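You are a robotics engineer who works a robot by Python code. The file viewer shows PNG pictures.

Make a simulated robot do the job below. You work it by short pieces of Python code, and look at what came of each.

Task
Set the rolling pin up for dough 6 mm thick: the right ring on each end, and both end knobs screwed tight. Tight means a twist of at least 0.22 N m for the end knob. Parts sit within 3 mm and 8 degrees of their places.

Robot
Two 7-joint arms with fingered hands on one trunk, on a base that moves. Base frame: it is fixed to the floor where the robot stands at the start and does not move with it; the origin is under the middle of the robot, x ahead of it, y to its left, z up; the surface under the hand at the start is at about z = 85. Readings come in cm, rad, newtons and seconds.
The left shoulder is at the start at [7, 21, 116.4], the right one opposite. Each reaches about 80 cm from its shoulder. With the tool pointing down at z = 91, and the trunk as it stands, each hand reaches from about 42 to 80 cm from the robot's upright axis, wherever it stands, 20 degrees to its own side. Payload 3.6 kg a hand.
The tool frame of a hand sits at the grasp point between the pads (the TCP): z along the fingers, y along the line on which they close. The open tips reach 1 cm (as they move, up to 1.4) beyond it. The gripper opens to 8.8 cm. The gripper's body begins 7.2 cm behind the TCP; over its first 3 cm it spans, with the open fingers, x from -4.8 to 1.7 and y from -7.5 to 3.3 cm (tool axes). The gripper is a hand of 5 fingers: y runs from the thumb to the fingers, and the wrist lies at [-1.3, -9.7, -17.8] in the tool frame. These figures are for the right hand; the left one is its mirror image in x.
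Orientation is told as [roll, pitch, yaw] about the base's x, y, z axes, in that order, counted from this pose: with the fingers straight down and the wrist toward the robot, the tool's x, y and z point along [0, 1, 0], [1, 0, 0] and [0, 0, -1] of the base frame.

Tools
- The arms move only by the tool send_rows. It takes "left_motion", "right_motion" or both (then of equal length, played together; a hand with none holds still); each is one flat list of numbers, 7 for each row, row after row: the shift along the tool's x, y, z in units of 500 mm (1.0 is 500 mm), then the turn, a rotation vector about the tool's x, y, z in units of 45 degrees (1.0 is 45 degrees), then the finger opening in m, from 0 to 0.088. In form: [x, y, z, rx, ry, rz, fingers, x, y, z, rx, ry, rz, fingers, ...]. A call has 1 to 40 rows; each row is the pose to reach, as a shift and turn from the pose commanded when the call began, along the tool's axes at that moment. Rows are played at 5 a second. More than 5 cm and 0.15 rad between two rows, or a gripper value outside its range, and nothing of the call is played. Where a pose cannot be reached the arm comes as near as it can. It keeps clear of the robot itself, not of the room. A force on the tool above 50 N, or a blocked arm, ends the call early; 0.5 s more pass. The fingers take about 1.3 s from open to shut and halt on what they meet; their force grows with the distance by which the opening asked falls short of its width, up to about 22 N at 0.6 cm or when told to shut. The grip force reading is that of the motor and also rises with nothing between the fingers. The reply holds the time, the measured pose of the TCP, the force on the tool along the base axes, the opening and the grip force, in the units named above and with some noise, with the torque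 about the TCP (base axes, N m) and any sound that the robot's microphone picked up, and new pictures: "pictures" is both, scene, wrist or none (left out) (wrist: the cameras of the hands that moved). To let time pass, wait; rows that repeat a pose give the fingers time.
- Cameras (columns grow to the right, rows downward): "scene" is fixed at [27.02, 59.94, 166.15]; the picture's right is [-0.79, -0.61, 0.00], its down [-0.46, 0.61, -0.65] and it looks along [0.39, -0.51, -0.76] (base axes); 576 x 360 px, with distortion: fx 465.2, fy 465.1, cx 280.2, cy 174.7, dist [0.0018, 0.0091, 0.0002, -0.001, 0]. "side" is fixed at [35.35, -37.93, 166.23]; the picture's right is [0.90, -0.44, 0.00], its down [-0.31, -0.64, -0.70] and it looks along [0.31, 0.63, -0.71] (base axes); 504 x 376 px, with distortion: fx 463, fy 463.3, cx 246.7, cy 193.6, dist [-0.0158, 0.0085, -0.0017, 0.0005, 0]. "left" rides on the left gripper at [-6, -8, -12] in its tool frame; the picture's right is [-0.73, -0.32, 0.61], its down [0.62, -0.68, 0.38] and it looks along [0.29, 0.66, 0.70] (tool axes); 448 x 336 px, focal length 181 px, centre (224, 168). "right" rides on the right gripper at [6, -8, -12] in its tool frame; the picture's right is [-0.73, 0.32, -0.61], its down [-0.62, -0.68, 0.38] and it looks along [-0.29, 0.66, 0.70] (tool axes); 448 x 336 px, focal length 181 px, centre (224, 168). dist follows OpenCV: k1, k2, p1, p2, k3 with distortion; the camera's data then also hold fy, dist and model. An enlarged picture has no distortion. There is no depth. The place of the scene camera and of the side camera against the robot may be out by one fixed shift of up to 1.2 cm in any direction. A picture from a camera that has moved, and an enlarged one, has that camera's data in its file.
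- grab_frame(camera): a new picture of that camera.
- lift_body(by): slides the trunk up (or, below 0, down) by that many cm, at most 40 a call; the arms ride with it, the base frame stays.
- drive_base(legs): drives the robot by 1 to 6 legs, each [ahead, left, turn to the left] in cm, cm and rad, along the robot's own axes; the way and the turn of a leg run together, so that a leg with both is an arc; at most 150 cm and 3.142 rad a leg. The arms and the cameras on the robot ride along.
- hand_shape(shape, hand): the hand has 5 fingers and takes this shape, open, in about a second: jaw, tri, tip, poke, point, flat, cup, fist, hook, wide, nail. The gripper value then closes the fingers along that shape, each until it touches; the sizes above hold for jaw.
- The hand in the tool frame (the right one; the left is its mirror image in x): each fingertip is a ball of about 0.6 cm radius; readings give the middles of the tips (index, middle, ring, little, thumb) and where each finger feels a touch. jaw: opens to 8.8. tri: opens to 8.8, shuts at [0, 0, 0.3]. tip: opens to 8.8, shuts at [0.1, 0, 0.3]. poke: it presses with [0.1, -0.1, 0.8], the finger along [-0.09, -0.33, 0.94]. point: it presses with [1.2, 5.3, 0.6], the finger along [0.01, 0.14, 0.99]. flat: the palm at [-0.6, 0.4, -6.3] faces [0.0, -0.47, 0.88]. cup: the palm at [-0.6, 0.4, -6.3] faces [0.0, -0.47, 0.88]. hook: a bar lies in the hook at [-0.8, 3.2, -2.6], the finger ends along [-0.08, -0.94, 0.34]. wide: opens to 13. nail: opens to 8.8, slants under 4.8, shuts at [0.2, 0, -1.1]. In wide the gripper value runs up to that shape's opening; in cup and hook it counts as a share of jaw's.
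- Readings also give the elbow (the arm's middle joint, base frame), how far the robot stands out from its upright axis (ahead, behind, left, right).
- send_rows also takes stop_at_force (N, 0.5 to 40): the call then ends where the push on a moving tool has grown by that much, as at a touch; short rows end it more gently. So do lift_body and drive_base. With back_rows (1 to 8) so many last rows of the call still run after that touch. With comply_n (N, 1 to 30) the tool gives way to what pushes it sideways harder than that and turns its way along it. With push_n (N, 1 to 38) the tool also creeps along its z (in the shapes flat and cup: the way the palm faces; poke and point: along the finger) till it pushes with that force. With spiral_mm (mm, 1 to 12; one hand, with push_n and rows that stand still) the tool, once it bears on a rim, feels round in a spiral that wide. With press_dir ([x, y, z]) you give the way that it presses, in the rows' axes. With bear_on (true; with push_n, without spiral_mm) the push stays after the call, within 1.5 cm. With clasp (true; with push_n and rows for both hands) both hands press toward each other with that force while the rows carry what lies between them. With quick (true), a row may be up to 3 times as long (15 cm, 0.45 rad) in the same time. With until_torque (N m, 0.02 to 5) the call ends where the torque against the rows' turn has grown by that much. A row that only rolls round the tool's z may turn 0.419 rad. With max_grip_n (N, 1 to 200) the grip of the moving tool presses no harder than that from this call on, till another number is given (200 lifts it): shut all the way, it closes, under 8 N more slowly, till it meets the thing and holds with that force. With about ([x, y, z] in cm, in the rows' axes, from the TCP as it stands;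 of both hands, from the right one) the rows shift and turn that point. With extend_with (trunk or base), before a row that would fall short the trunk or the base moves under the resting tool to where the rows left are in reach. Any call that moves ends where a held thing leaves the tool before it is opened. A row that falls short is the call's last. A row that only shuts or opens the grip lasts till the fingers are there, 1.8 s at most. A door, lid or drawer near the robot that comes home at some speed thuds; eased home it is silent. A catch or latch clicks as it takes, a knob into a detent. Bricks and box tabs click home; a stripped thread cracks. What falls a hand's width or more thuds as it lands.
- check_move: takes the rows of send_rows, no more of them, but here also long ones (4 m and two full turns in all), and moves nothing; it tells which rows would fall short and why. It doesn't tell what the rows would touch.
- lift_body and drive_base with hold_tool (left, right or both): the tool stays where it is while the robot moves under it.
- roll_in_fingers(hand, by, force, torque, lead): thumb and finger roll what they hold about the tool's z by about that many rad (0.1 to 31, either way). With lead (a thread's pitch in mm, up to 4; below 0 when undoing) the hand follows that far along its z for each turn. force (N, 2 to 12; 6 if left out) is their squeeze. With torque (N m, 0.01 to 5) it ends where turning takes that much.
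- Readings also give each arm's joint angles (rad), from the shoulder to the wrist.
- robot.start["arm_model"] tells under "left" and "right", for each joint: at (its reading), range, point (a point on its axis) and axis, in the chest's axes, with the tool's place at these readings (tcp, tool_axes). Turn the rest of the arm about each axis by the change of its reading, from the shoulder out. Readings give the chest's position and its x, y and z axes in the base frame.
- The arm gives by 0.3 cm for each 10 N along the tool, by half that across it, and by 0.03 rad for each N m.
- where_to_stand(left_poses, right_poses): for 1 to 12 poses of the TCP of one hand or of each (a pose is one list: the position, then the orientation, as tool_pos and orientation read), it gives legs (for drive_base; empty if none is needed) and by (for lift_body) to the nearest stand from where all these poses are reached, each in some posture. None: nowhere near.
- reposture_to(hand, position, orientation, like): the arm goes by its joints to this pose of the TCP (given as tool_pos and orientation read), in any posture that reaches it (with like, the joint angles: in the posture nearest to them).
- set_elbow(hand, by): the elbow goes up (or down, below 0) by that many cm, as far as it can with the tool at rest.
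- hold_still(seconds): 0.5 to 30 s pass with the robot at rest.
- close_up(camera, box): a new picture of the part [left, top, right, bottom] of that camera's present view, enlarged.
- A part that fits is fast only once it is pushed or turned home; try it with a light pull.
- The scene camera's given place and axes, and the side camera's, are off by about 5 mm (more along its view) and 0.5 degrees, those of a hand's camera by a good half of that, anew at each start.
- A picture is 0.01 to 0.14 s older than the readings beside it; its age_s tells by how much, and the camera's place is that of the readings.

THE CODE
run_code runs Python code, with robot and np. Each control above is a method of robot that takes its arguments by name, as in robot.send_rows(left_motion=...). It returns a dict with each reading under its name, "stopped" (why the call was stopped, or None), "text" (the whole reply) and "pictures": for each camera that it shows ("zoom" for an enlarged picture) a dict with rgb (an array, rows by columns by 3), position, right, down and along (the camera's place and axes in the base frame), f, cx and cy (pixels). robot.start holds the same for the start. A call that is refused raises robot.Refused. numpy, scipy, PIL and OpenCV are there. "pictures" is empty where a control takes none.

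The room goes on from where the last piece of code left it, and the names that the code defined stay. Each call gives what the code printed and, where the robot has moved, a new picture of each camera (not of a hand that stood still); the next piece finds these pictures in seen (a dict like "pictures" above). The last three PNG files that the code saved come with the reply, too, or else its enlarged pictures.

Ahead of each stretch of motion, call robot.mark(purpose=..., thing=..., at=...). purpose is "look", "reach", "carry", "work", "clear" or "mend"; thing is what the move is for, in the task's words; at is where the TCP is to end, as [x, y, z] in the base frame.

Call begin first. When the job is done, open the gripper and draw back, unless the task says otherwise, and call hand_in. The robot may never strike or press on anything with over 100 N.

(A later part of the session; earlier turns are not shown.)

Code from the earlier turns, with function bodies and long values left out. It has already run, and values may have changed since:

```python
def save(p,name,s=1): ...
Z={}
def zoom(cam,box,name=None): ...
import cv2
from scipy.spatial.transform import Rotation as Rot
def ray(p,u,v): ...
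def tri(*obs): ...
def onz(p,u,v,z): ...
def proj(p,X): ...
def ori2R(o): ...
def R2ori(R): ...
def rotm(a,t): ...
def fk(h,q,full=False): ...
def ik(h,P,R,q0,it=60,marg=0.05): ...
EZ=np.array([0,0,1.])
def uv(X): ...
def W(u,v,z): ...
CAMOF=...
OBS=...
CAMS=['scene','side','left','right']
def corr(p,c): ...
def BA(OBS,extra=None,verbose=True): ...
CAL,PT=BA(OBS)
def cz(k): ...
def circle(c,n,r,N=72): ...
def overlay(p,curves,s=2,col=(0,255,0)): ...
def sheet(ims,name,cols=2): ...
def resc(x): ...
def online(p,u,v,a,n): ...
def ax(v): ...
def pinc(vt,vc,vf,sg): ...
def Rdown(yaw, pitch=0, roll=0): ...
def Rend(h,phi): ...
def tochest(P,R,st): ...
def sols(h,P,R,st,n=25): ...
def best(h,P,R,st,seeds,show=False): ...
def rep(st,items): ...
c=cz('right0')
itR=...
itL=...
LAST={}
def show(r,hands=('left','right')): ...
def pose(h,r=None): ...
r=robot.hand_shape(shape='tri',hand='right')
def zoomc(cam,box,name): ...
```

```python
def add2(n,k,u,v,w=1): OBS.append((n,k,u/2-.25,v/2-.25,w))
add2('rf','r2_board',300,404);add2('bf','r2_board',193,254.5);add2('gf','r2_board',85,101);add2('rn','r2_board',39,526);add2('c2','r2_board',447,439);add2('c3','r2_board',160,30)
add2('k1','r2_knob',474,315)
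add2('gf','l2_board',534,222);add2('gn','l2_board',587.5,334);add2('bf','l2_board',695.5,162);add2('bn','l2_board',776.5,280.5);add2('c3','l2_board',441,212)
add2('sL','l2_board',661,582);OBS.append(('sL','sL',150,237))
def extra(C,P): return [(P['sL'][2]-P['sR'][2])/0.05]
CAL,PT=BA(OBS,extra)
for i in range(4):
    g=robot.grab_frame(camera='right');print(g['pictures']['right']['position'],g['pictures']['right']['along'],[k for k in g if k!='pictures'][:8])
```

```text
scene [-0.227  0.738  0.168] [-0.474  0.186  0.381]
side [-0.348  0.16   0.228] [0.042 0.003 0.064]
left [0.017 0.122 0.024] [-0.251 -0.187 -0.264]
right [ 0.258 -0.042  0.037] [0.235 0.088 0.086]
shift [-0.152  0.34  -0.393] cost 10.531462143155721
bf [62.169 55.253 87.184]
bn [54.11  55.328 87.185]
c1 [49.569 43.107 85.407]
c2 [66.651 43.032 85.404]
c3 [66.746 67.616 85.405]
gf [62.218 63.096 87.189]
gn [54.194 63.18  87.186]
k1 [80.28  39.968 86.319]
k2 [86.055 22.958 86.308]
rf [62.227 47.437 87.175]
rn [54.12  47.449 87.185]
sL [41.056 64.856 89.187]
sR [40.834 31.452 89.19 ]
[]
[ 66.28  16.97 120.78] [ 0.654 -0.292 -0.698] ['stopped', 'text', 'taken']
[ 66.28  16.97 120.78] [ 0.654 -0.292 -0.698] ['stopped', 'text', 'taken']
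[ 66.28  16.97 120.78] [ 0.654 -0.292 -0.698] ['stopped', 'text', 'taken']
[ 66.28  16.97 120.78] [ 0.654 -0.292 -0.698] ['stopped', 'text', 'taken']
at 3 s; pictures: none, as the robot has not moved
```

```python
from scipy.spatial.transform import Slerp, RotationSpline
from scipy.interpolate import CubicSpline, PchipInterpolator
def mkrows(P0,R0_,seq):
    out=[]
    for P,R,g in seq:
        out+=list(R0_.T@(P-P0)/50)+list(Rot.from_matrix(R0_.T@R).as_rotvec()/(np.pi/4))+[float(np.clip(g,0,8.8))/100]
    return [float(x) for x in out]
def dense(wps,N=400):
    Ps=np.array([w[0] for w in wps]);Rs=Rot.from_matrix(np.array([w[1] for w in wps]));gs=np.array([w[2] for w in wps],float)
    d=np.maximum(np.linalg.norm(np.diff(Ps,axis=0),axis=1)/4,(Rs[:-1].inv()*Rs[1:]).magnitude()/.13)+1e-3
    s=np.r_[0,np.cumsum(d)];t=np.linspace(0,s[-1],N)
    return PchipInterpolator(s,Ps)(t),(RotationSpline(s,Rs)(t) if len(wps)>2 else Slerp(s,Rs)(t)),np.interp(t,s,gs)
def path(wps,n=None,vmax=4.0,wmax=0.13,ramp=3):
    P,R,g=dense(wps)
    c=np.r_[0,np.cumsum(np.maximum(np.linalg.norm(np.diff(P,axis=0),axis=1)/vmax,(R[:-1].inv()*R[1:]).magnitude()/wmax)+1e-7)]
    def prof(n):
        k=np.arange(n)+.5;w=np.minimum(1,np.minimum(k,n-k)/ramp+.08);return w
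    if n is None:
        n=2
        while c[-1]*prof(n).max()/prof(n).sum()>1: n+=1
    w=prof(n);cc=np.cumsum(w)/w.sum()*c[-1];idx=np.interp(cc,c,np.arange(len(c)));out=[]
    for x in idx:
        i=min(int(x),len(c)-2);f=x-i
        out.append((P[i]*(1-f)+P[i+1]*f,(R[i]*Rot.from_rotvec(f*(R[i].inv()*R[i+1]).as_rotvec())).as_matrix(),g[i]*(1-f)+g[i+1]*f))
    return out
def send(seqs,check=False,**kw):
    a={h+'_motion':mkrows(*pose(h),s) for h,s in seqs.items()}
    if check: return robot.check_move(**a)
    r=robot.send_rows(**a,**kw);show(r,list(seqs));return r
def cur(h,g=None): return (*pose(h),LAST['r'][h+'_opening'] if g is None else g)
def chest(r=None):
    r=r or LAST['r'];return np.array(r['chest position']),np.array(r['chest axes']).T
def fkw(h,q):
    c,A=chest();P,R=fk(h,q);return c+A@P,A@R
def ikw(h,P,R,q0):
    c,A=chest();return ik(h,A.T@(P-c),A.T@R,q0)
print(fkw('right',LAST['r']['right_joint angles'])[0],pose('right')[0], np.array(LAST['r']['chest axes']))
qa,_=ikw('right',W(62.2,47.4,93),Rdown(30),[1.68,0.35,-2.06,1.6,-2.2,0.91,-1.69])
qb,_=ikw('right',W(40.8,26,92),Rend('right',55),[0.84,1.42,-1.54,2.13,-0.54,0.84,-0.88])
for f in np.linspace(0,1,7):
    P,R=fkw('right',qa+(qb-qa)*f);print(uv(P),'z',uv(R[:,2]),'y',uv(R[:,1]),np.degrees(Rot.from_matrix(Rdown(30).T@R).as_rotvec()))
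print(np.degrees(Rot.from_matrix(Rdown(30).T@Rend('right',55)).as_rotvec()))
```

```text
[ 73.96   10.717 108.976] [ 74.23  10.87 108.81] [[ 1.    -0.004 -0.003]
 [ 0.004  1.    -0.   ]
 [ 0.003  0.     1.   ]]
[62.199 47.399 93.   ] z [ 0.  0. -1.] y [0.866 0.5   0.   ] [-0.005  0.003  0.001]
[56.446 42.999 88.05 ] z [-0.418  0.18  -0.89 ] y [ 0.896  0.241 -0.372] [19.474 18.957 17.801]
[50.894 39.241 86.037] z [-0.657  0.414 -0.631] y [ 0.696  0.009 -0.718] [38.423 34.871 37.263]
[46.477 35.851 86.192] z [-0.682  0.65  -0.336] y [ 0.321 -0.147 -0.936] [56.641 47.724 57.973]
[43.477 32.572 87.651] z [-0.53   0.842 -0.104] y [-0.124 -0.198 -0.972] [73.957 57.466 79.597]
[41.714 29.274 89.729] z [-0.275  0.961  0.011] y [-0.531 -0.142 -0.835] [ 90.223  63.989 101.891]
[40.8 26.  92. ] z [0. 1. 0.] y [-0.819  0.    -0.574] [105.287  67.077 124.72 ]
[105.288  67.076 124.72 ]
at 3 s; pictures: none, as the robot has not moved
```

```python
seq=path([cur('right'),(W(62.6,46.0,97),Rdown(29),7.6),(W(62.2,47.45,90.5),Rdown(30),7.3)])
print(len(seq),send({'right':seq},check=True)['text'])
r=send({'right':seq});print(r['right_fingertips'])
zoomc('right',[90,110,290,300],'r3')
save(Z['r3'],'r3.png',2)
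```

```text
9 every row is in reach
right fingertips at the last pose, as now bent (base frame): [[79.8, 23.2, 90.3], [80.1, 21.8, 90.2], [74.8, 19.6, 94.9], [74.7, 18.5, 95.3], [70.1, 21.0, 90.4]]
t 6.8 stopped None base [17.43, 25.49, -0.004] chest z 116.84
right uvz [62.21 47.33 90.61] F [ 0.8 -0.   1.2] Tq [0.02 0.02 0.  ] open 7.68 grip 0.1 q [1.621, 0.436, -1.901, 1.681, -2.229, 1.03, -1.777] elbow [ 52.  13. 117.]
   right joints allow a turn about the tool's z of [1.571, -0.698]
[[0.61, 3.89, 0.44], [-0.64, 4.15, 0.39], [-2.18, -0.57, -4.57], [-3.16, -0.67, -5.22], [0.04, -4.39, 0.28]]
at 7 s; pictures: scene, right, side, r3.png
```

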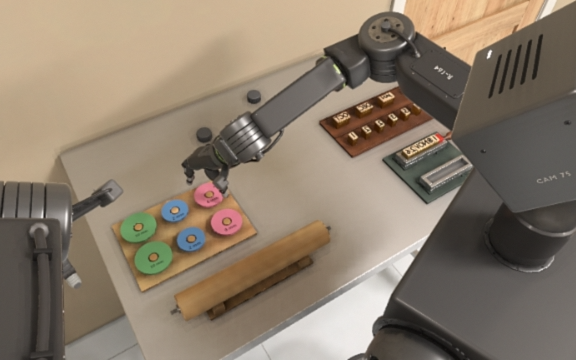

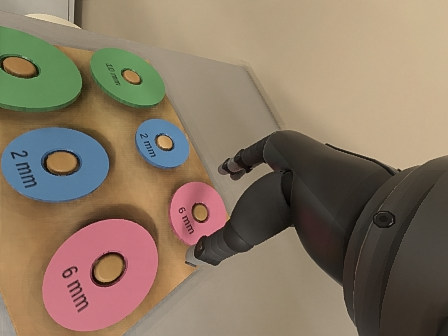

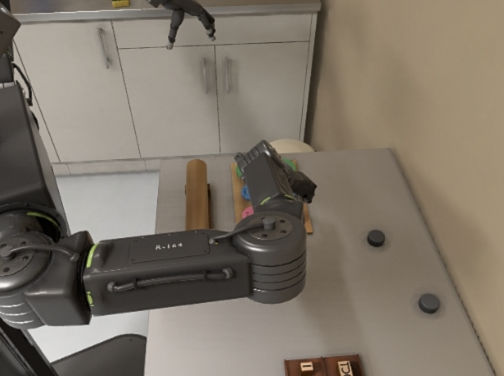

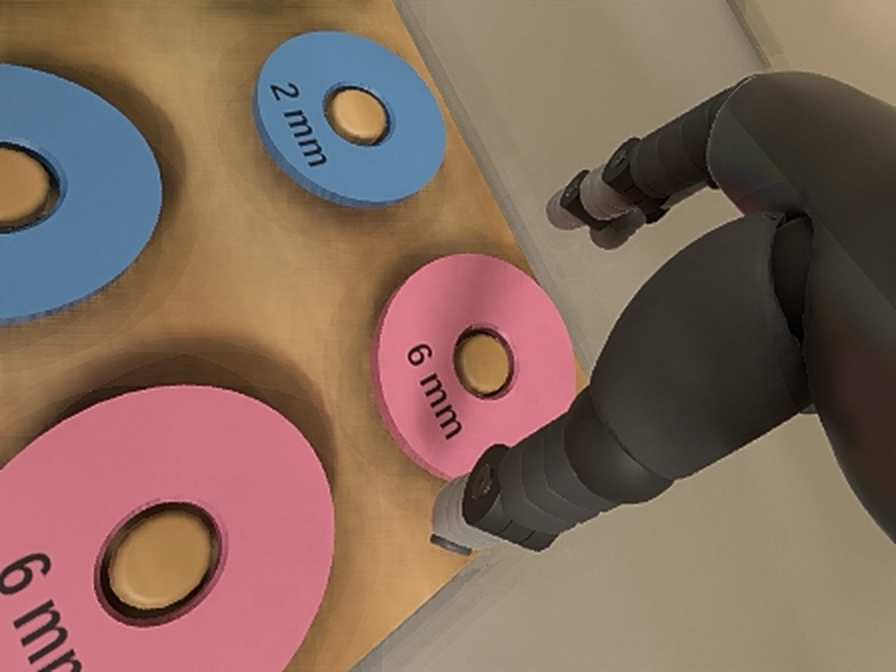

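```python
zoomc('right',[0,20,200,336],'r3b')
print({n:np.round(proj(cz('r3'),PT[n])[0]*2+.5,1).tolist() for n in('rf','rn','bf')})
add2('rf','r3',484,362);add2('rn','r3',161,558);add2('bf','r3',358,115)
Z['r3f']=seen['right'];CAMOF['r3f']='right'
OBS+= [('bn','r3f',62,162.5,1.5),('gf','r3f',131,76.5,1.5),('gn','r3f',19,66.5,1.5)]
CAL,PT=BA(OBS,extra)
r=robot.grab_frame(camera='right');print(r['text'][:300])
P,R=pose('right')
tips=[P+R@np.array(t) for t in LAST['r']['right_fingertips']]
c=cz('r3');cv=[circle(t,t-c['position'],.6,40) for t in tips]+[circle(PT['rf']+[0,0,.05],EZ,3.1,150),circle(PT['rn']+[0,0,.05],EZ,3.1,200)]
overlay(c,cv,3).save('o1.png')
```

```text
{'rf': [475.8, 360.1], 'rn': [152.5, 554.3], 'bf': [349.9, 115.1]}
scene [-0.224  0.606  0.218] [-0.474  0.147  0.374]
side [-0.263  0.145  0.228] [0.057 0.026 0.022]
left [0.029 0.018 0.041] [-0.225 -0.233 -0.311]
right [ 0.141 -0.092  0.078] [0.318 0.33  0.097]
shift [-0.094  0.279 -0.354] cost 13.0354302200977
bf [62.309 55.247 87.262]
bn [54.246 55.308 87.258]
c1 [49.703 43.095 85.468]
c2 [66.781 43.035 85.465]
c3 [66.874 67.609 85.466]
gf [62.341 63.086 87.264]
gn [54.311 63.167 87.262]
k1 [80.391 39.987 86.396]
k2 [86.184 22.977 86.387]
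rf [62.361 47.408 87.251]
rn [54.237 47.433 87.262]
sL [41.185 64.834 89.247]
sR [40.972 31.438 89.252]
[]
taken
at 7 s; pictures: o1.png
```

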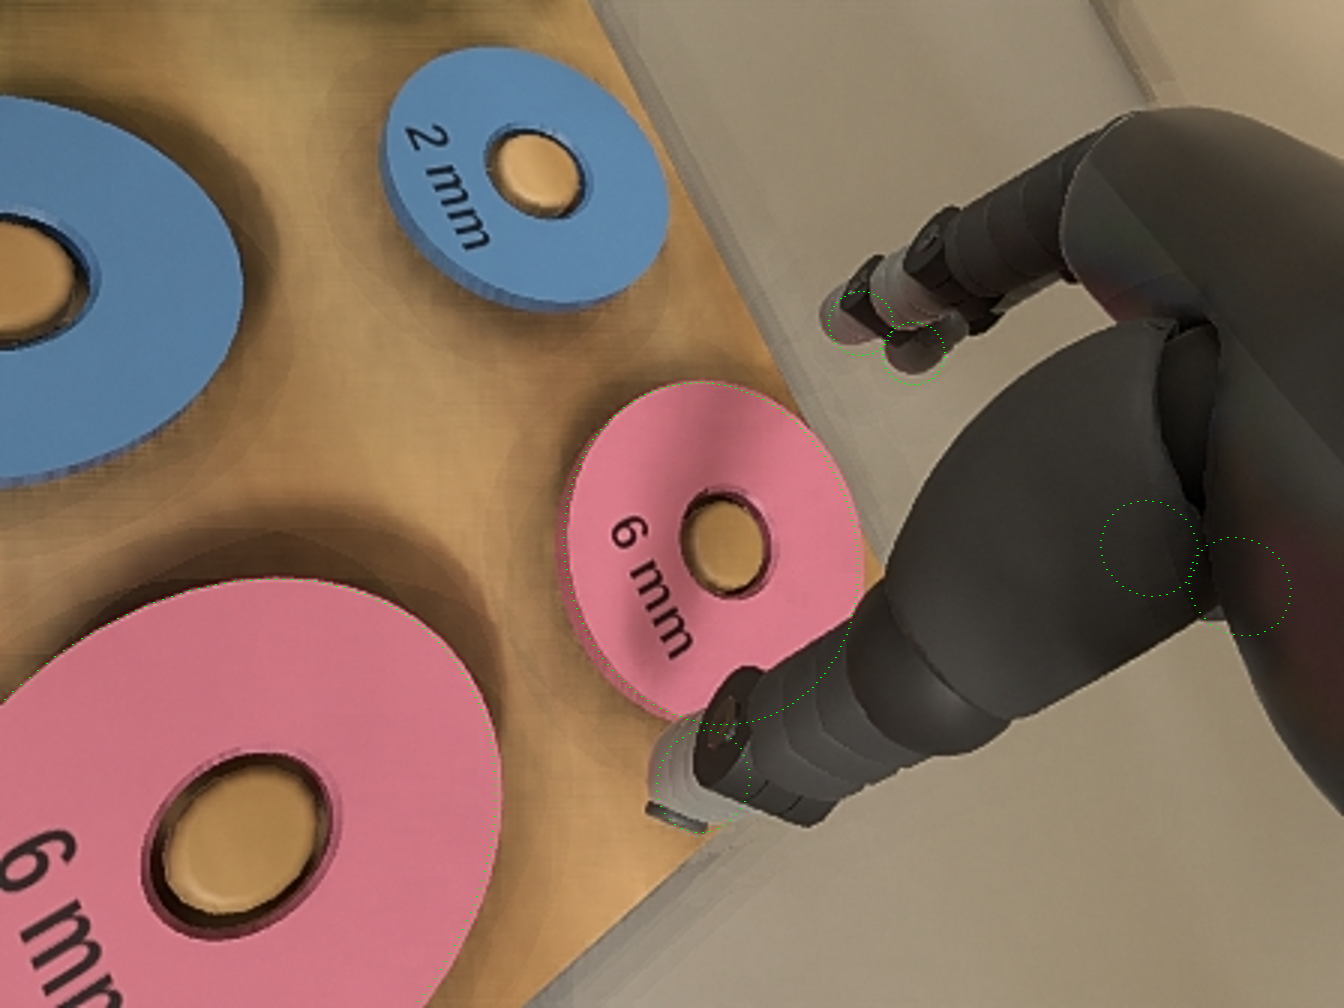

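```python
G=W(62.36,47.41,87.4)
seq=path([cur('right',7.3),(G,Rdown(30),7.3)],n=4)
seq+=[(G,Rdown(30),7.3)]
r=send({'right':seq},stop_at_force=5);print(r['right_fingertips'])
if not r['stopped']:
    r=robot.send_rows(right_motion=[0,0,0,0,0,0,0.05],max_grip_n=12);show(r,['right']);print(r['right_fingertips'])
def wz(h,name,box=None):
    return zoomc(h,box or ([130,100,290,280] if h=='right' else [158,100,318,280]),name)
save(wz('right','r4'),'r4.png',2)
```

```text
t 8.9 stopped None base [17.43, 25.49, -0.004] chest z 116.84
right uvz [62.33 47.42 87.3 ] F [ 0.1  1.3 -0.6] Tq [0. 0. 0.] open 7.68 grip 0.1 q [1.56, 0.415, -1.922, 1.637, -2.293, 0.993, -1.749] elbow [ 52.  14. 116.]
   right joints allow a turn about the tool's z of [1.571, -0.698]
[[0.61, 3.89, 0.44], [-0.64, 4.15, 0.39], [-2.18, -0.57, -4.57], [-3.16, -0.67, -5.22], [0.04, -4.39, 0.28]]
t 10.4 stopped None base [17.43, 25.49, -0.004] chest z 116.84
right uvz [62.29 47.41 87.31] F [-2.4 -0.4 -0.6] Tq [-0.02  0.02 -0.01] open 5.93 grip 12.3 q [1.56, 0.415, -1.922, 1.637, -2.293, 0.993, -1.749] elbow [ 52.  14. 116.]
   left_mean force [-0.1, -0.07, -0.05]
   right_mean force [-0.87, 0.25, 0.06]
   right_touch [[0.56, 2.89, 0.24], [-0.6, 3.0, 0.32], None, None, [0.01, -3.12, 0.26]]
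   right joints allow a turn about the tool's z of [1.571, -0.698]
[[0.74, 3.3, 0.37], [-0.65, 3.36, 0.23], [-2.06, -0.56, -5.13], [-2.99, -0.72, -5.63], [0.0, -3.43, 0.31]]
at 10 s; pictures: scene, right, side, r4.png
```

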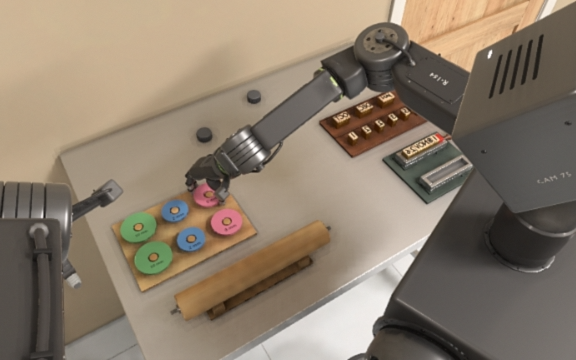

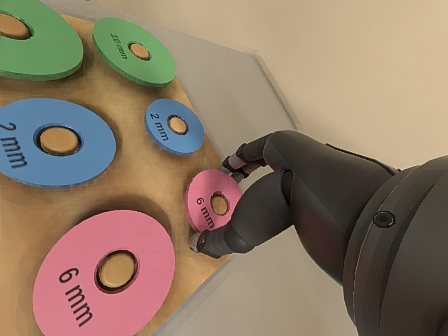

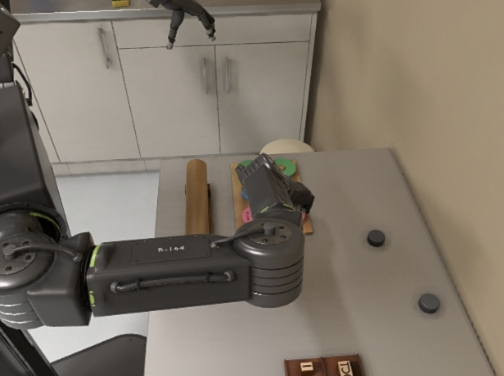

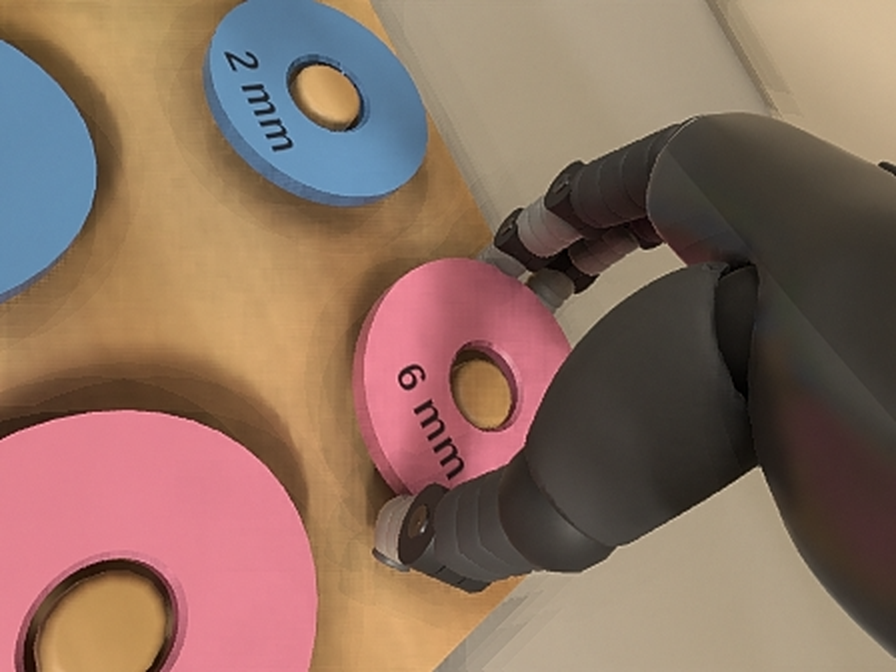

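```python
def handspheres(h,g=6.2,ring=False):
    a=g/2+.6
    s=[(.7,a,.3,.65),(-.7,a,.3,.65),(.7,a+.5,-2.5,.9),(-.7,a+.6,-2.5,.9),(.8,3,-6,1.2),(-3.6,2.2,-6,1.2),(-3.3,0,-5,1.3),(0,-a,.3,.75),(0,-a-.4,-3,1.1),(0,-4,-7,1.8),(-1.4,-1.5,-9,3.3),(-1.3,-5.5,-12.5,4.5),(-1.3,-9.7,-17.8,5.5),(6.4,-9,-13,2.6)]
    if ring: s+=[(2.8*np.cos(t),2.8*np.sin(t),.25,.35) for t in np.arange(12)*np.pi/6]
    s=np.array(s,float)
    if h=='left': s[:,0]*=-1
    return s
def clear(h,P,R,g=6.2,ring=False):
    s=handspheres(h,g,ring);X=uv(P+s[:,:3]@R.T);r=s[:,3]
    def box(lo,hi): return (np.linalg.norm(np.maximum(0,np.maximum(np.array(lo)-X,X-np.array(hi))),axis=1)-r).min()
    dv=np.maximum(0,np.maximum(33-X[:,1],X[:,1]-63.2));dr=np.maximum(0,np.hypot(X[:,0]-41.07,X[:,2]-89.25)-2.5)
    return dict(table=box([31.5,-24,80],[95,71,84.87]),board=box([49.7,43,84],[66.9,67.6,87.3]),pin=(np.hypot(dv,dr)-r).min(),stamps=box([33,-22,84],[70,14,88.5]))
def pclear(h,seq,ring=False):
    cs=[clear(h,P,R,max(g,6.2 if ring else 0),ring) for P,R,g in seq]
    for k in cs[0]: print(h,k,np.round([c[k] for c in cs],1))
def hh(sl,sr):
    o=[]
    for (P,R,g),(P2,R2,g2) in zip(sl,sr):
        a=handspheres('left',g);b=handspheres('right',g2);A=P+a[:,:3]@R.T;B=P2+b[:,:3]@R2.T
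        o.append((np.linalg.norm(A[:,None]-B[None],axis=2)-a[:,3:]-b[:,3]).min())
    print('hand-hand',np.round(o,1))
def Rj(f): return fkw('right',qa+(qb-qa)*f)[1]
P,R=pose('right')
wr=[(P,R,5),(P+[0,0,2.5],R,5),(W(60.5,44.5,95),Rj(.12),5),(W(53,35,97),Rj(.42),5),(W(45,26.5,95),Rj(.78),5),(W(41,23.5,90.5),Rend('right',55),5)]
sr=path(wr);print(len(sr))
RH=Rdown(0,20);PH=W(41.05,43,89.25)
sl=path([cur('left',8.6),(W(44,62,108),Rdown(12,8),8),(W(44,47,99),Rdown(2,18),7.2),(PH-4.5*RH[:,2],RH,7)],n=len(sr))
pclear('right',sr,True);pclear('left',sl);hh(sl,sr)
print(send({'left':sl,'right':sr},check=True)['text'])
```

```text
28
right table [2.3 4.6 6.8 7.7 8.  8.1 8.1 8.2 8.2 8.2 8.2 8.2 8.  7.9 7.7 7.5 7.1 6.7 6.3 5.8 5.5 5.1 4.6 4.  3.2 2.4 1.9 1.7]
right board [-0.1  2.2  4.3  5.2  5.6  5.7  5.7  5.8  6.3  6.8  7.5  8.4  9.3 10.1 11.1 11.9 12.8 13.6 14.4 15.1 15.9 16.6 17.3 18.  18.7 19.4 19.8 20. ]
right pin [10.7 12.6 14.5 14.3 14.  13.8 13.5 13.2 12.9 12.5 11.8 10.8  9.8  8.9  8.   7.1  6.3  5.8  5.6  5.5  5.7  6.2  6.7  7.2  7.7  8.3  8.5  8.6]
right stamps [27.1 28.4 28.8 28.6 27.8 26.8 25.7 24.2 22.6 20.9 19.1 17.5 15.9 14.5 13.2 11.9 10.8  9.8  8.9  7.9  6.9  6.   5.   3.9  2.8  1.1 -0.2 -0.7]
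left table [30.1 29.6 28.8 27.8 26.9 26.  25.1 24.2 23.4 22.5 21.6 20.7 19.9 19.1 18.3 17.5 16.8 15.9 15.1 14.2 13.2 12.2 11.1  9.8  8.6  7.4  6.6  6.3]
left board [28.9 28.1 27.  25.9 24.8 23.7 22.8 21.9 21.  20.1 19.2 18.3 17.5 16.7 15.9 15.1 14.4 13.6 12.7 11.8 10.9  9.9  8.8  7.7  6.6  5.7  5.2  5. ]
left pin [25.2 24.5 23.5 22.3 21.2 20.2 19.2 18.3 17.5 16.7 15.9 15.2 14.5 13.8 13.2 12.5 11.9 11.2 10.4  9.6  8.7  7.8  6.7  5.6  4.5  3.5  2.9  2.6]
left stamps [62.8 62.  60.8 59.4 58.1 56.7 55.4 54.  52.6 51.3 49.9 48.6 47.2 45.8 44.5 42.9 41.2 39.6 38.  36.4 34.9 33.4 32.  30.7 29.6 28.6 28.1 27.8]
hand-hand [27.7 25.8 23.8 22.7 22.1 21.6 21.5 21.6 22.  22.4 23.  23.5 23.3 22.7 22.  21.4 20.8 20.2 19.7 19.2 18.7 18.3 18.  17.7 17.5 17.4 17.3 17.3]
left hand would fall short: row 21, 22, 23, 24, 25, 26, 27, 28 (row 21: joint 1, 2 at its end (1 is at the shoulder); short by 1.2 cm and 0.017 rad; another posture of the arm reaches the last pose; with extend_with the robot looks for a place from which the rows are in reach)
left fingertips at the last pose, as now bent (base frame): [[59.3, 22.5, 91.7], [59.9, 23.8, 91.5], [60.5, 25.1, 91.8], [61.3, 26.1, 93.4], [50.8, 26.3, 95.1]]
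right fingertips at the last pose, as now bent (base frame): [[44.7, 8.4, 88.0], [43.9, 8.6, 89.1], [44.2, 2.7, 92.5], [43.6, 2.4, 93.3], [49.4, 6.4, 92.3]]
at 10 s; pictures: scene, side
```

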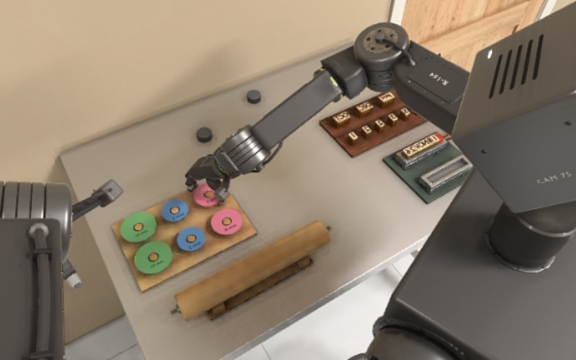

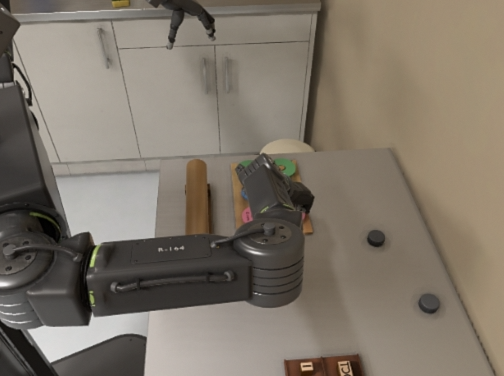

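```python
c=corr(seen['scene'],CAL['scene'])
print('tray',uv(onz(c,383,158,85.4)),uv(onz(c,424,203,85.4)),'stamps',uv(onz(c,397,152,87.5)),uv(onz(c,421,178,87.5)),uv(onz(c,430,188,87.5)),'digits',uv(onz(c,353,135,87)))
wr[-2]=(W(45,27,95.5),Rj(.78),5);wr[-1]=(W(41,24,91.5),Rend('right',55),5)
sr=path(wr)
robot.mark(purpose='carry',thing='6 mm ring',at=list(map(float,np.round(W(41,32.6,89.25),1))))
r=send({'right':sr},stop_at_force=None) if False else send({'right':sr})
print(r['right_fingertips'])
save(wz('right','r5',[110,130,270,290]),'r5.png',2)
save(zoomc('scene',[290,170,400,260],'s5'),'s5.png',2)
```

```text
tray [51.964  8.192 85.4  ] [37.353  9.089 85.4  ] stamps [50.431  5.815 87.5  ] [41.82   6.465 87.5  ] [38.744  6.741 87.5  ] digits [60.405 10.654 87.   ]
t 16.1 stopped stopped in row 26 (right hand): the held thing left the tool; the commanded pose is now the measured one base [17.43, 25.49, -0.004] chest z 116.38
right uvz [43.06 25.45 94.05] F [ 0.2  0.2 -0.6] Tq [-0.01 -0.    0.02] open 4.82 grip 0.1 q [1.251, 1.477, -1.759, 2.142, -0.62, 0.995, -0.979] elbow [ 37. -13. 114.]
   right joints allow a turn about the tool's z of [0.873, -1.396]
   stopped in row 26 (right hand) the held thing left the tool; the commanded pose is now the measured one
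[[0.71, 3.1, 0.26], [-0.75, 3.09, 0.27], [-2.08, -0.68, -4.72], [-2.92, -0.63, -5.21], [-0.04, -3.22, 0.18]]
at 17 s; pictures: scene, right, side, r5.png, s5.png
```

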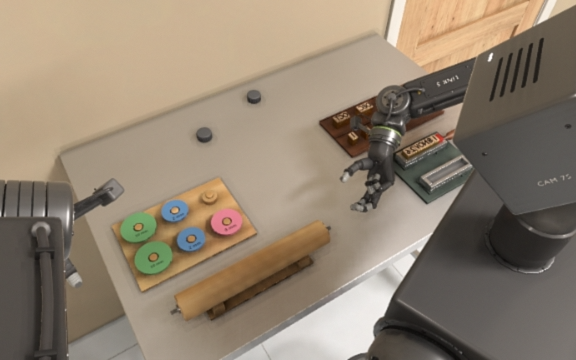

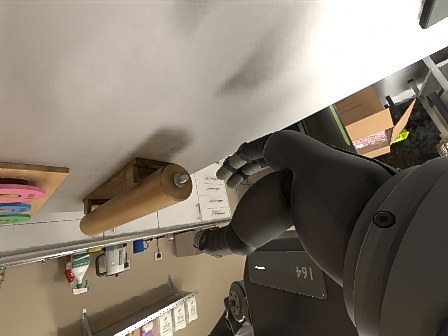

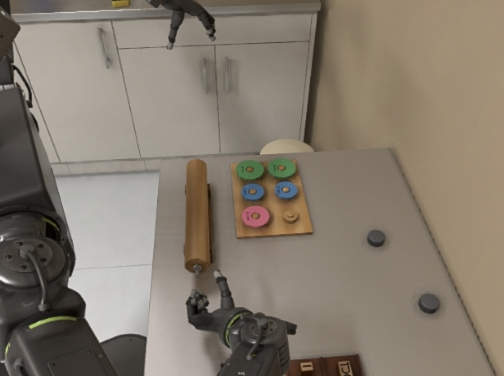

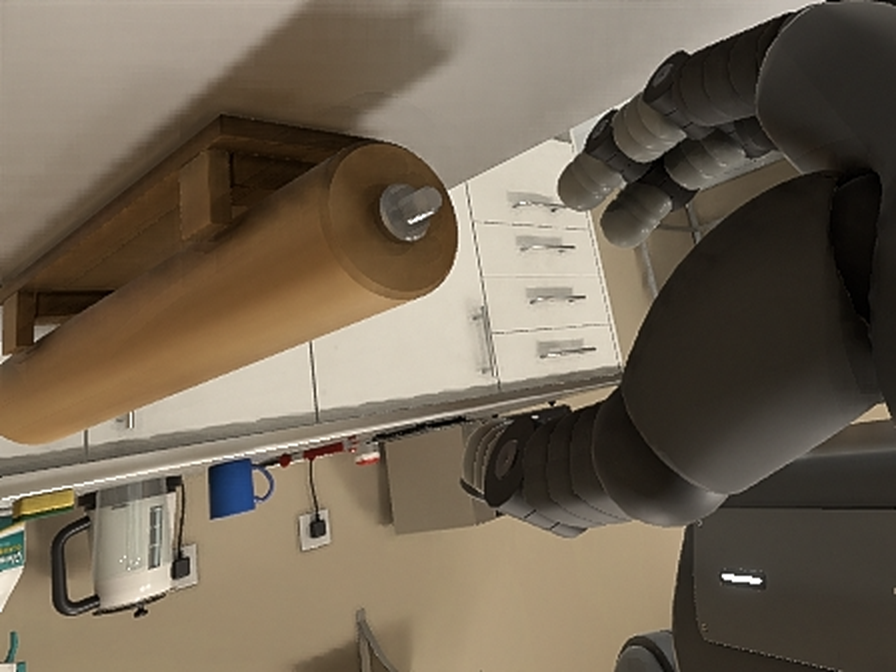

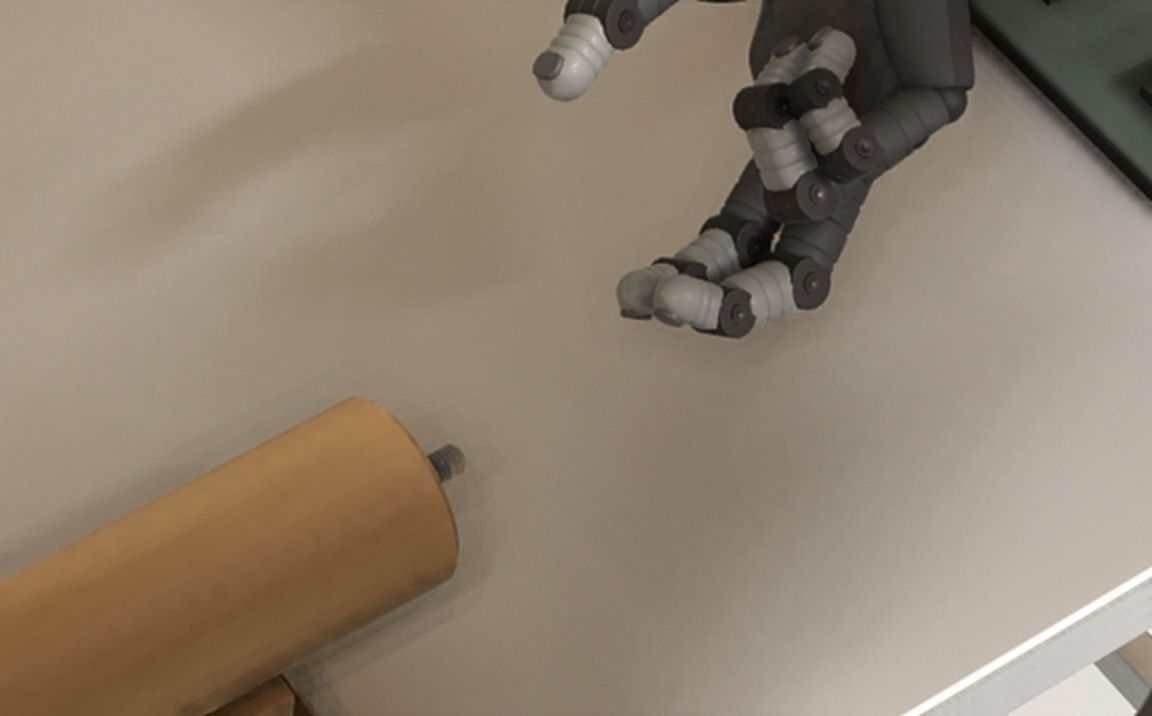

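```python
print(LAST['r']['text'])
N={}
for k in CAMS:
    N[k]=robot.grab_frame(camera=k)['pictures'][k]
    hsv=cv2.cvtColor(N[k]['rgb'].astype('uint8'),cv2.COLOR_RGB2HSV)
    m=((hsv[...,0]>155)&(hsv[...,1]>60)&(hsv[...,2]>50)).astype('uint8')
    n,l,st,ce=cv2.connectedComponentsWithStats(m);print(k,[(np.round(ce[i]).tolist(),int(st[i,4])) for i in range(1,n) if st[i,4]>3])
for k in('scene','side','right'): save(N[k],f'n_{k}.png',3)
```

```text
time_s: 16.1
left_tool_pos: [66.38, 54.49, 116.15]
left_orientation: [0.001, 0.005, -0.005]
left_contact_force: [-0.6, -0.6, -0.2]
left_wrist_torque: [0.0, 0.05, 0.03]
left_opening: 8.77
left_grip_force: 0.2
left_shape: jaw
left_fingertips: [[-0.55, 4.84, 0.16], [0.99, 4.97, 0.33], [2.3, 4.93, 0.01], [3.62, 4.86, -1.64], [-0.09, -4.97, 0.04]]
left_joint angles: [-0.168, 2.248, 0.387, 1.984, 1.831, -0.922, 0.728]
left_elbow: [30.68, 69.79, 135.79]
right_tool_pos: [49.35, 8.16, 94.05]
right_orientation: [-1.609, 0.872, 2.931]
right_contact_force: [0.2, 0.1, -0.6]
right_wrist_torque: [-0.01, 0.0, 0.02]
right_opening: 4.82
right_grip_force: 0.1
right_shape: tri
right_fingertips: [[0.71, 3.1, 0.26], [-0.75, 3.09, 0.27], [-2.08, -0.68, -4.72], [-2.92, -0.63, -5.21], [-0.04, -3.22, 0.18]]
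right_joint angles: [1.251, 1.477, -1.759, 2.142, -0.62, 0.995, -0.979]
right_elbow: [29.76, -25.99, 113.85]
right joints allow a turn about the tool's z of: [0.873, -1.396]
trunk travel left (down, up): [-70.0, 24.0]
robot x, y, heading: [17.43, 25.49, -0.004]
stands out: [55.2, 26.7, 52.1, 57.9]
chest position: [17.81, 25.35, 116.38]
chest axes: [[1.0, -0.0035, -0.0022], [0.0035, 1.0, 0.0], [0.0022, 0.0, 1.0]]
stopped in row 26 (right hand): the held thing left the tool; the commanded pose is now the measured one
scene [([226.0, 222.0], 514)]
side [([255.0, 216.0], 373)]
left []
right [([20.0, 192.0], 580), ([143.0, 333.0], 16), ([152.0, 332.0], 9)]
at 17 s; pictures: n_scene.png, n_side.png, n_right.png
```

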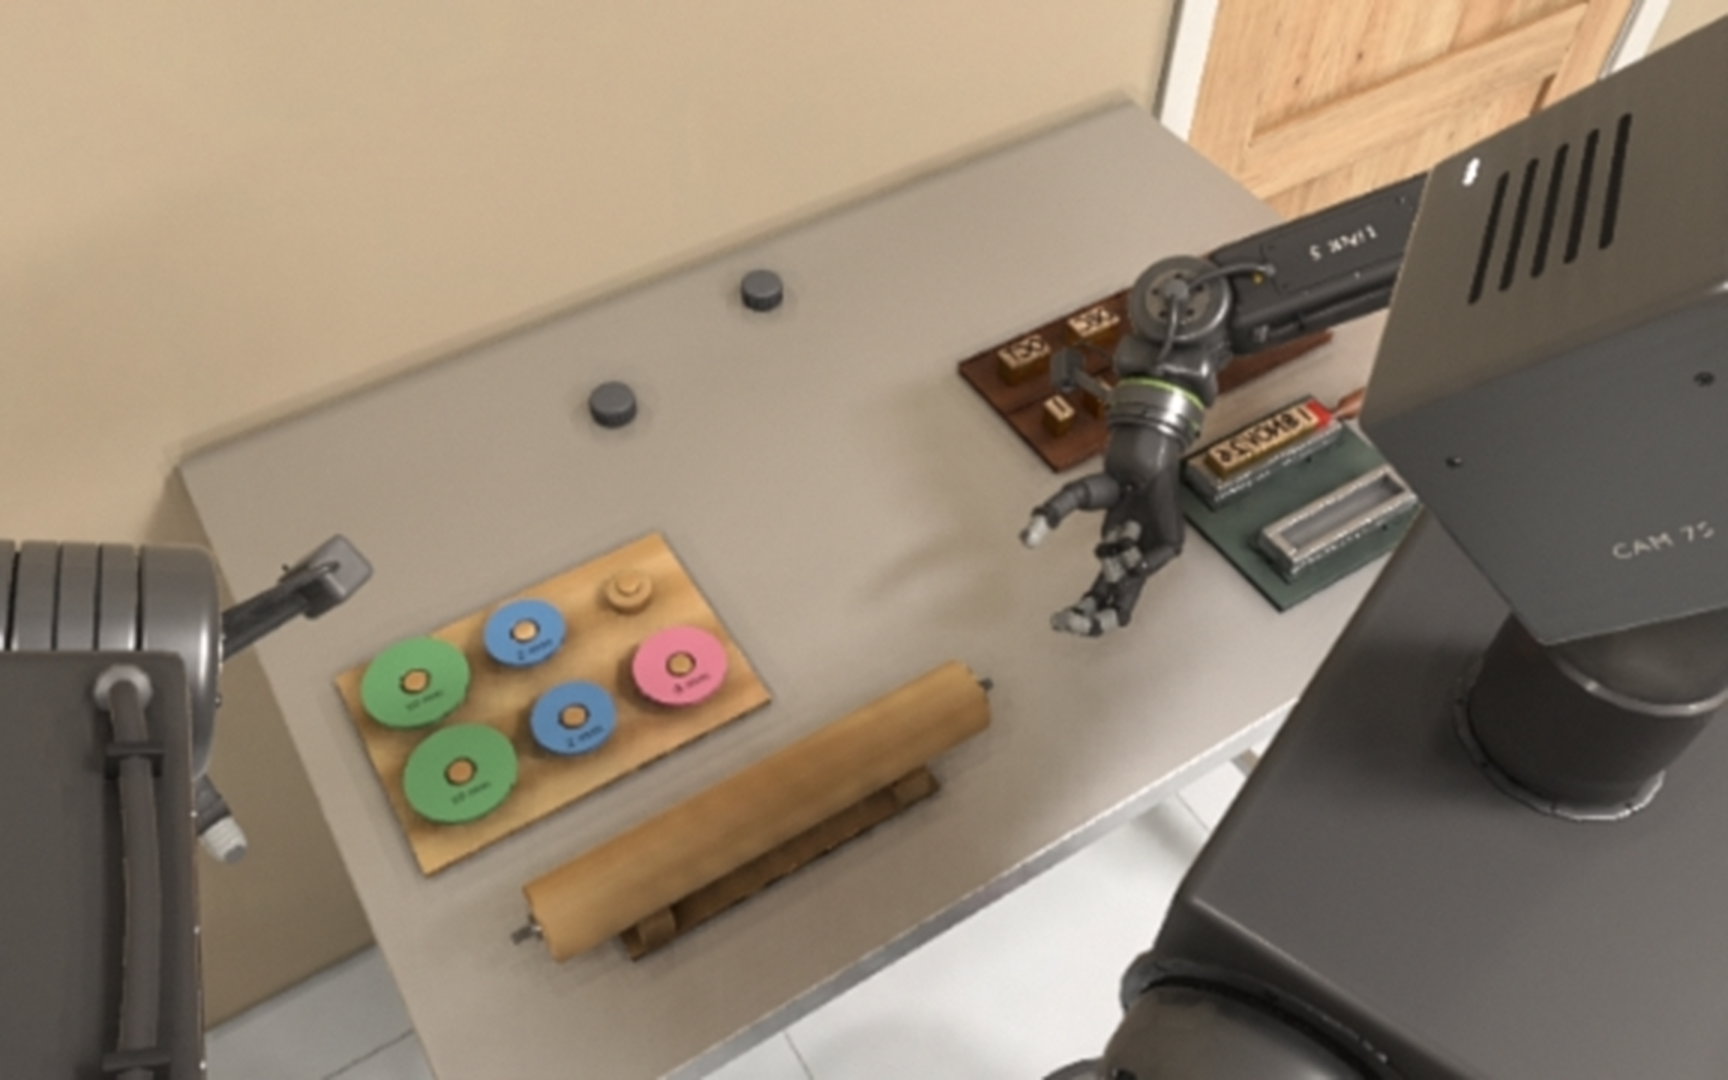

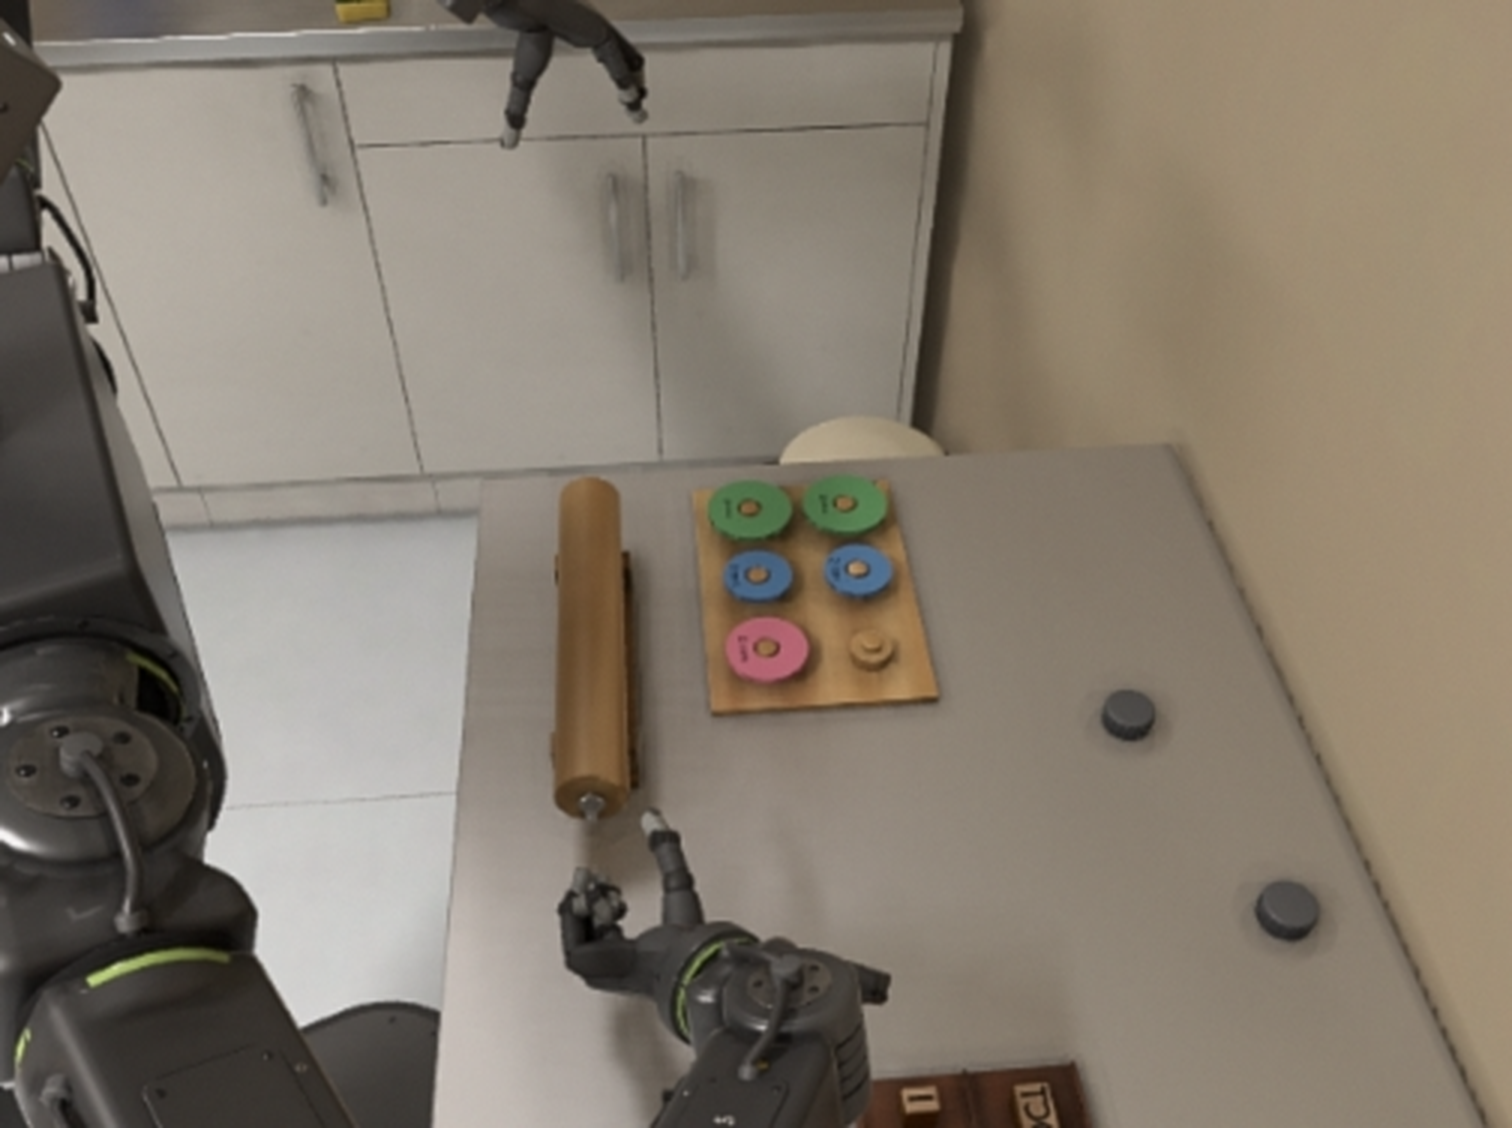

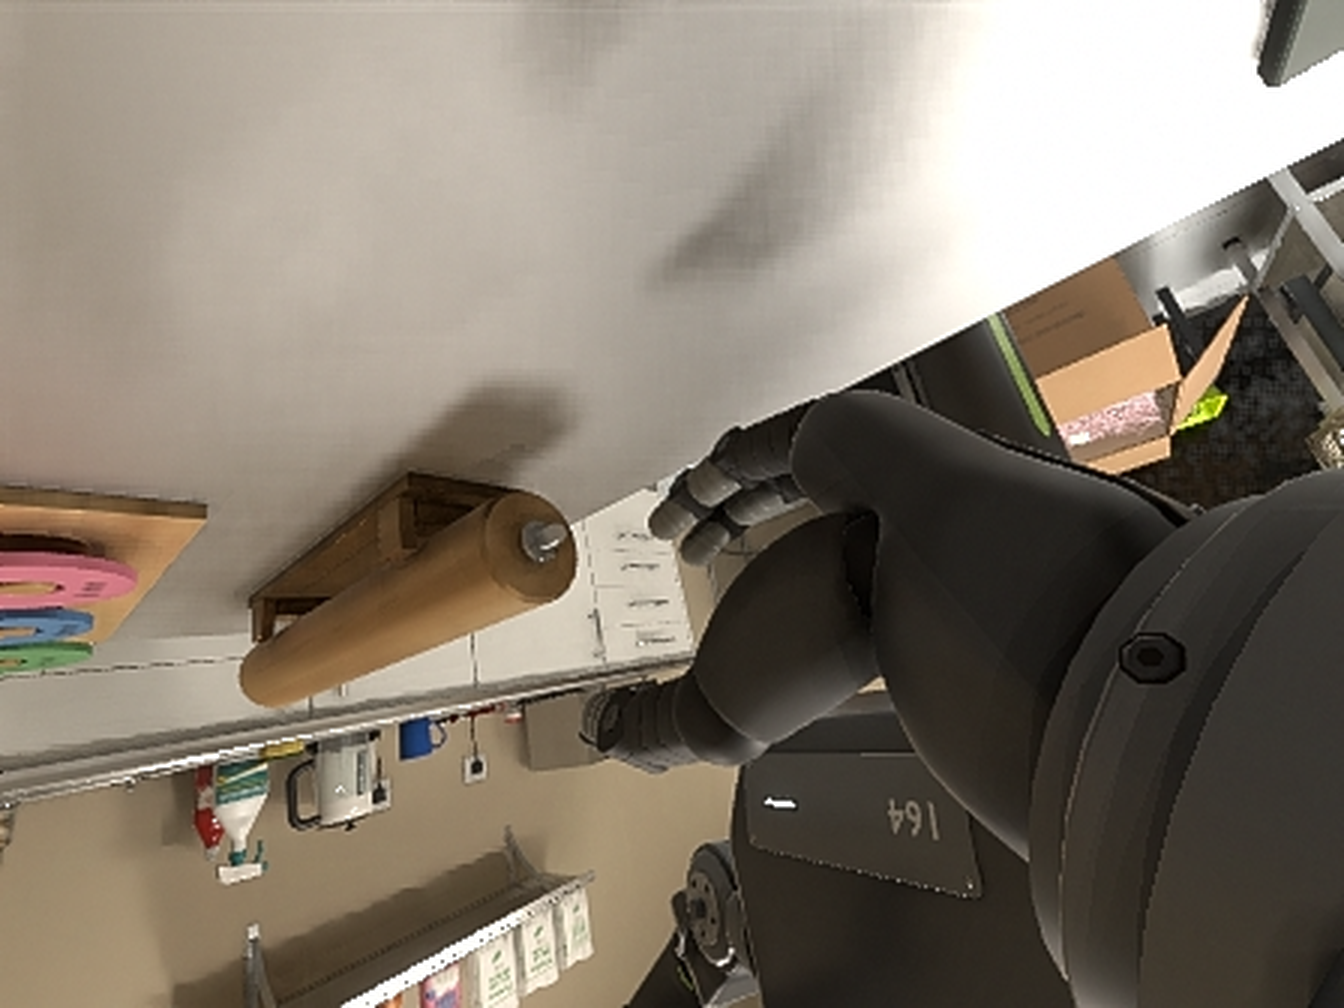

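```python
r=robot.hold_still(seconds=2);show(r);print([l for l in r['text'].split('\n') if 'ound' in l or 'hear' in l or 'thud' in l])
def findpink(cams=CAMS):
    for k in cams:
        N[k]=robot.grab_frame(camera=k)['pictures'][k]
        hsv=cv2.cvtColor(N[k]['rgb'].astype('uint8'),cv2.COLOR_RGB2HSV)
        m=((hsv[...,0]>155)&(hsv[...,1]>60)&(hsv[...,2]>40)).astype('uint8')
        n,l,st,ce=cv2.connectedComponentsWithStats(m);print(k,[(np.round(ce[i]).tolist(),int(st[i,4])) for i in range(1,n) if st[i,4]>2])
findpink()
save(N['left'],'n_left.png',3)
```

```text
t 19.0 stopped None base [17.43, 25.49, -0.004] chest z 116.38
left uvz [ 42.16  74.78 116.1 ] F [ 0.6 -0.2  0.4] Tq [0.02 0.03 0.  ] open 8.77 grip 0.1 q [-0.166, 2.248, 0.387, 1.986, 1.831, -0.923, 0.728] elbow [  3.  76. 136.]
right uvz [43.11 25.45 94.07] F [-0.5 -0.4  0. ] Tq [ 0.03 -0.04  0.03] open 4.88 grip 0.0 q [1.253, 1.477, -1.759, 2.143, -0.621, 0.997, -0.981] elbow [ 37. -13. 114.]
   left_mean force [-0.07, -0.18, 0.0]
   right_mean force [0.08, -0.02, -0.15]
[]
scene [([226.0, 222.0], 514)]
side [([255.0, 216.0], 372)]
left []
right [([20.0, 192.0], 585), ([143.0, 333.0], 16), ([152.0, 332.0], 9)]
at 19 s; pictures: scene, side, n_left.png
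```

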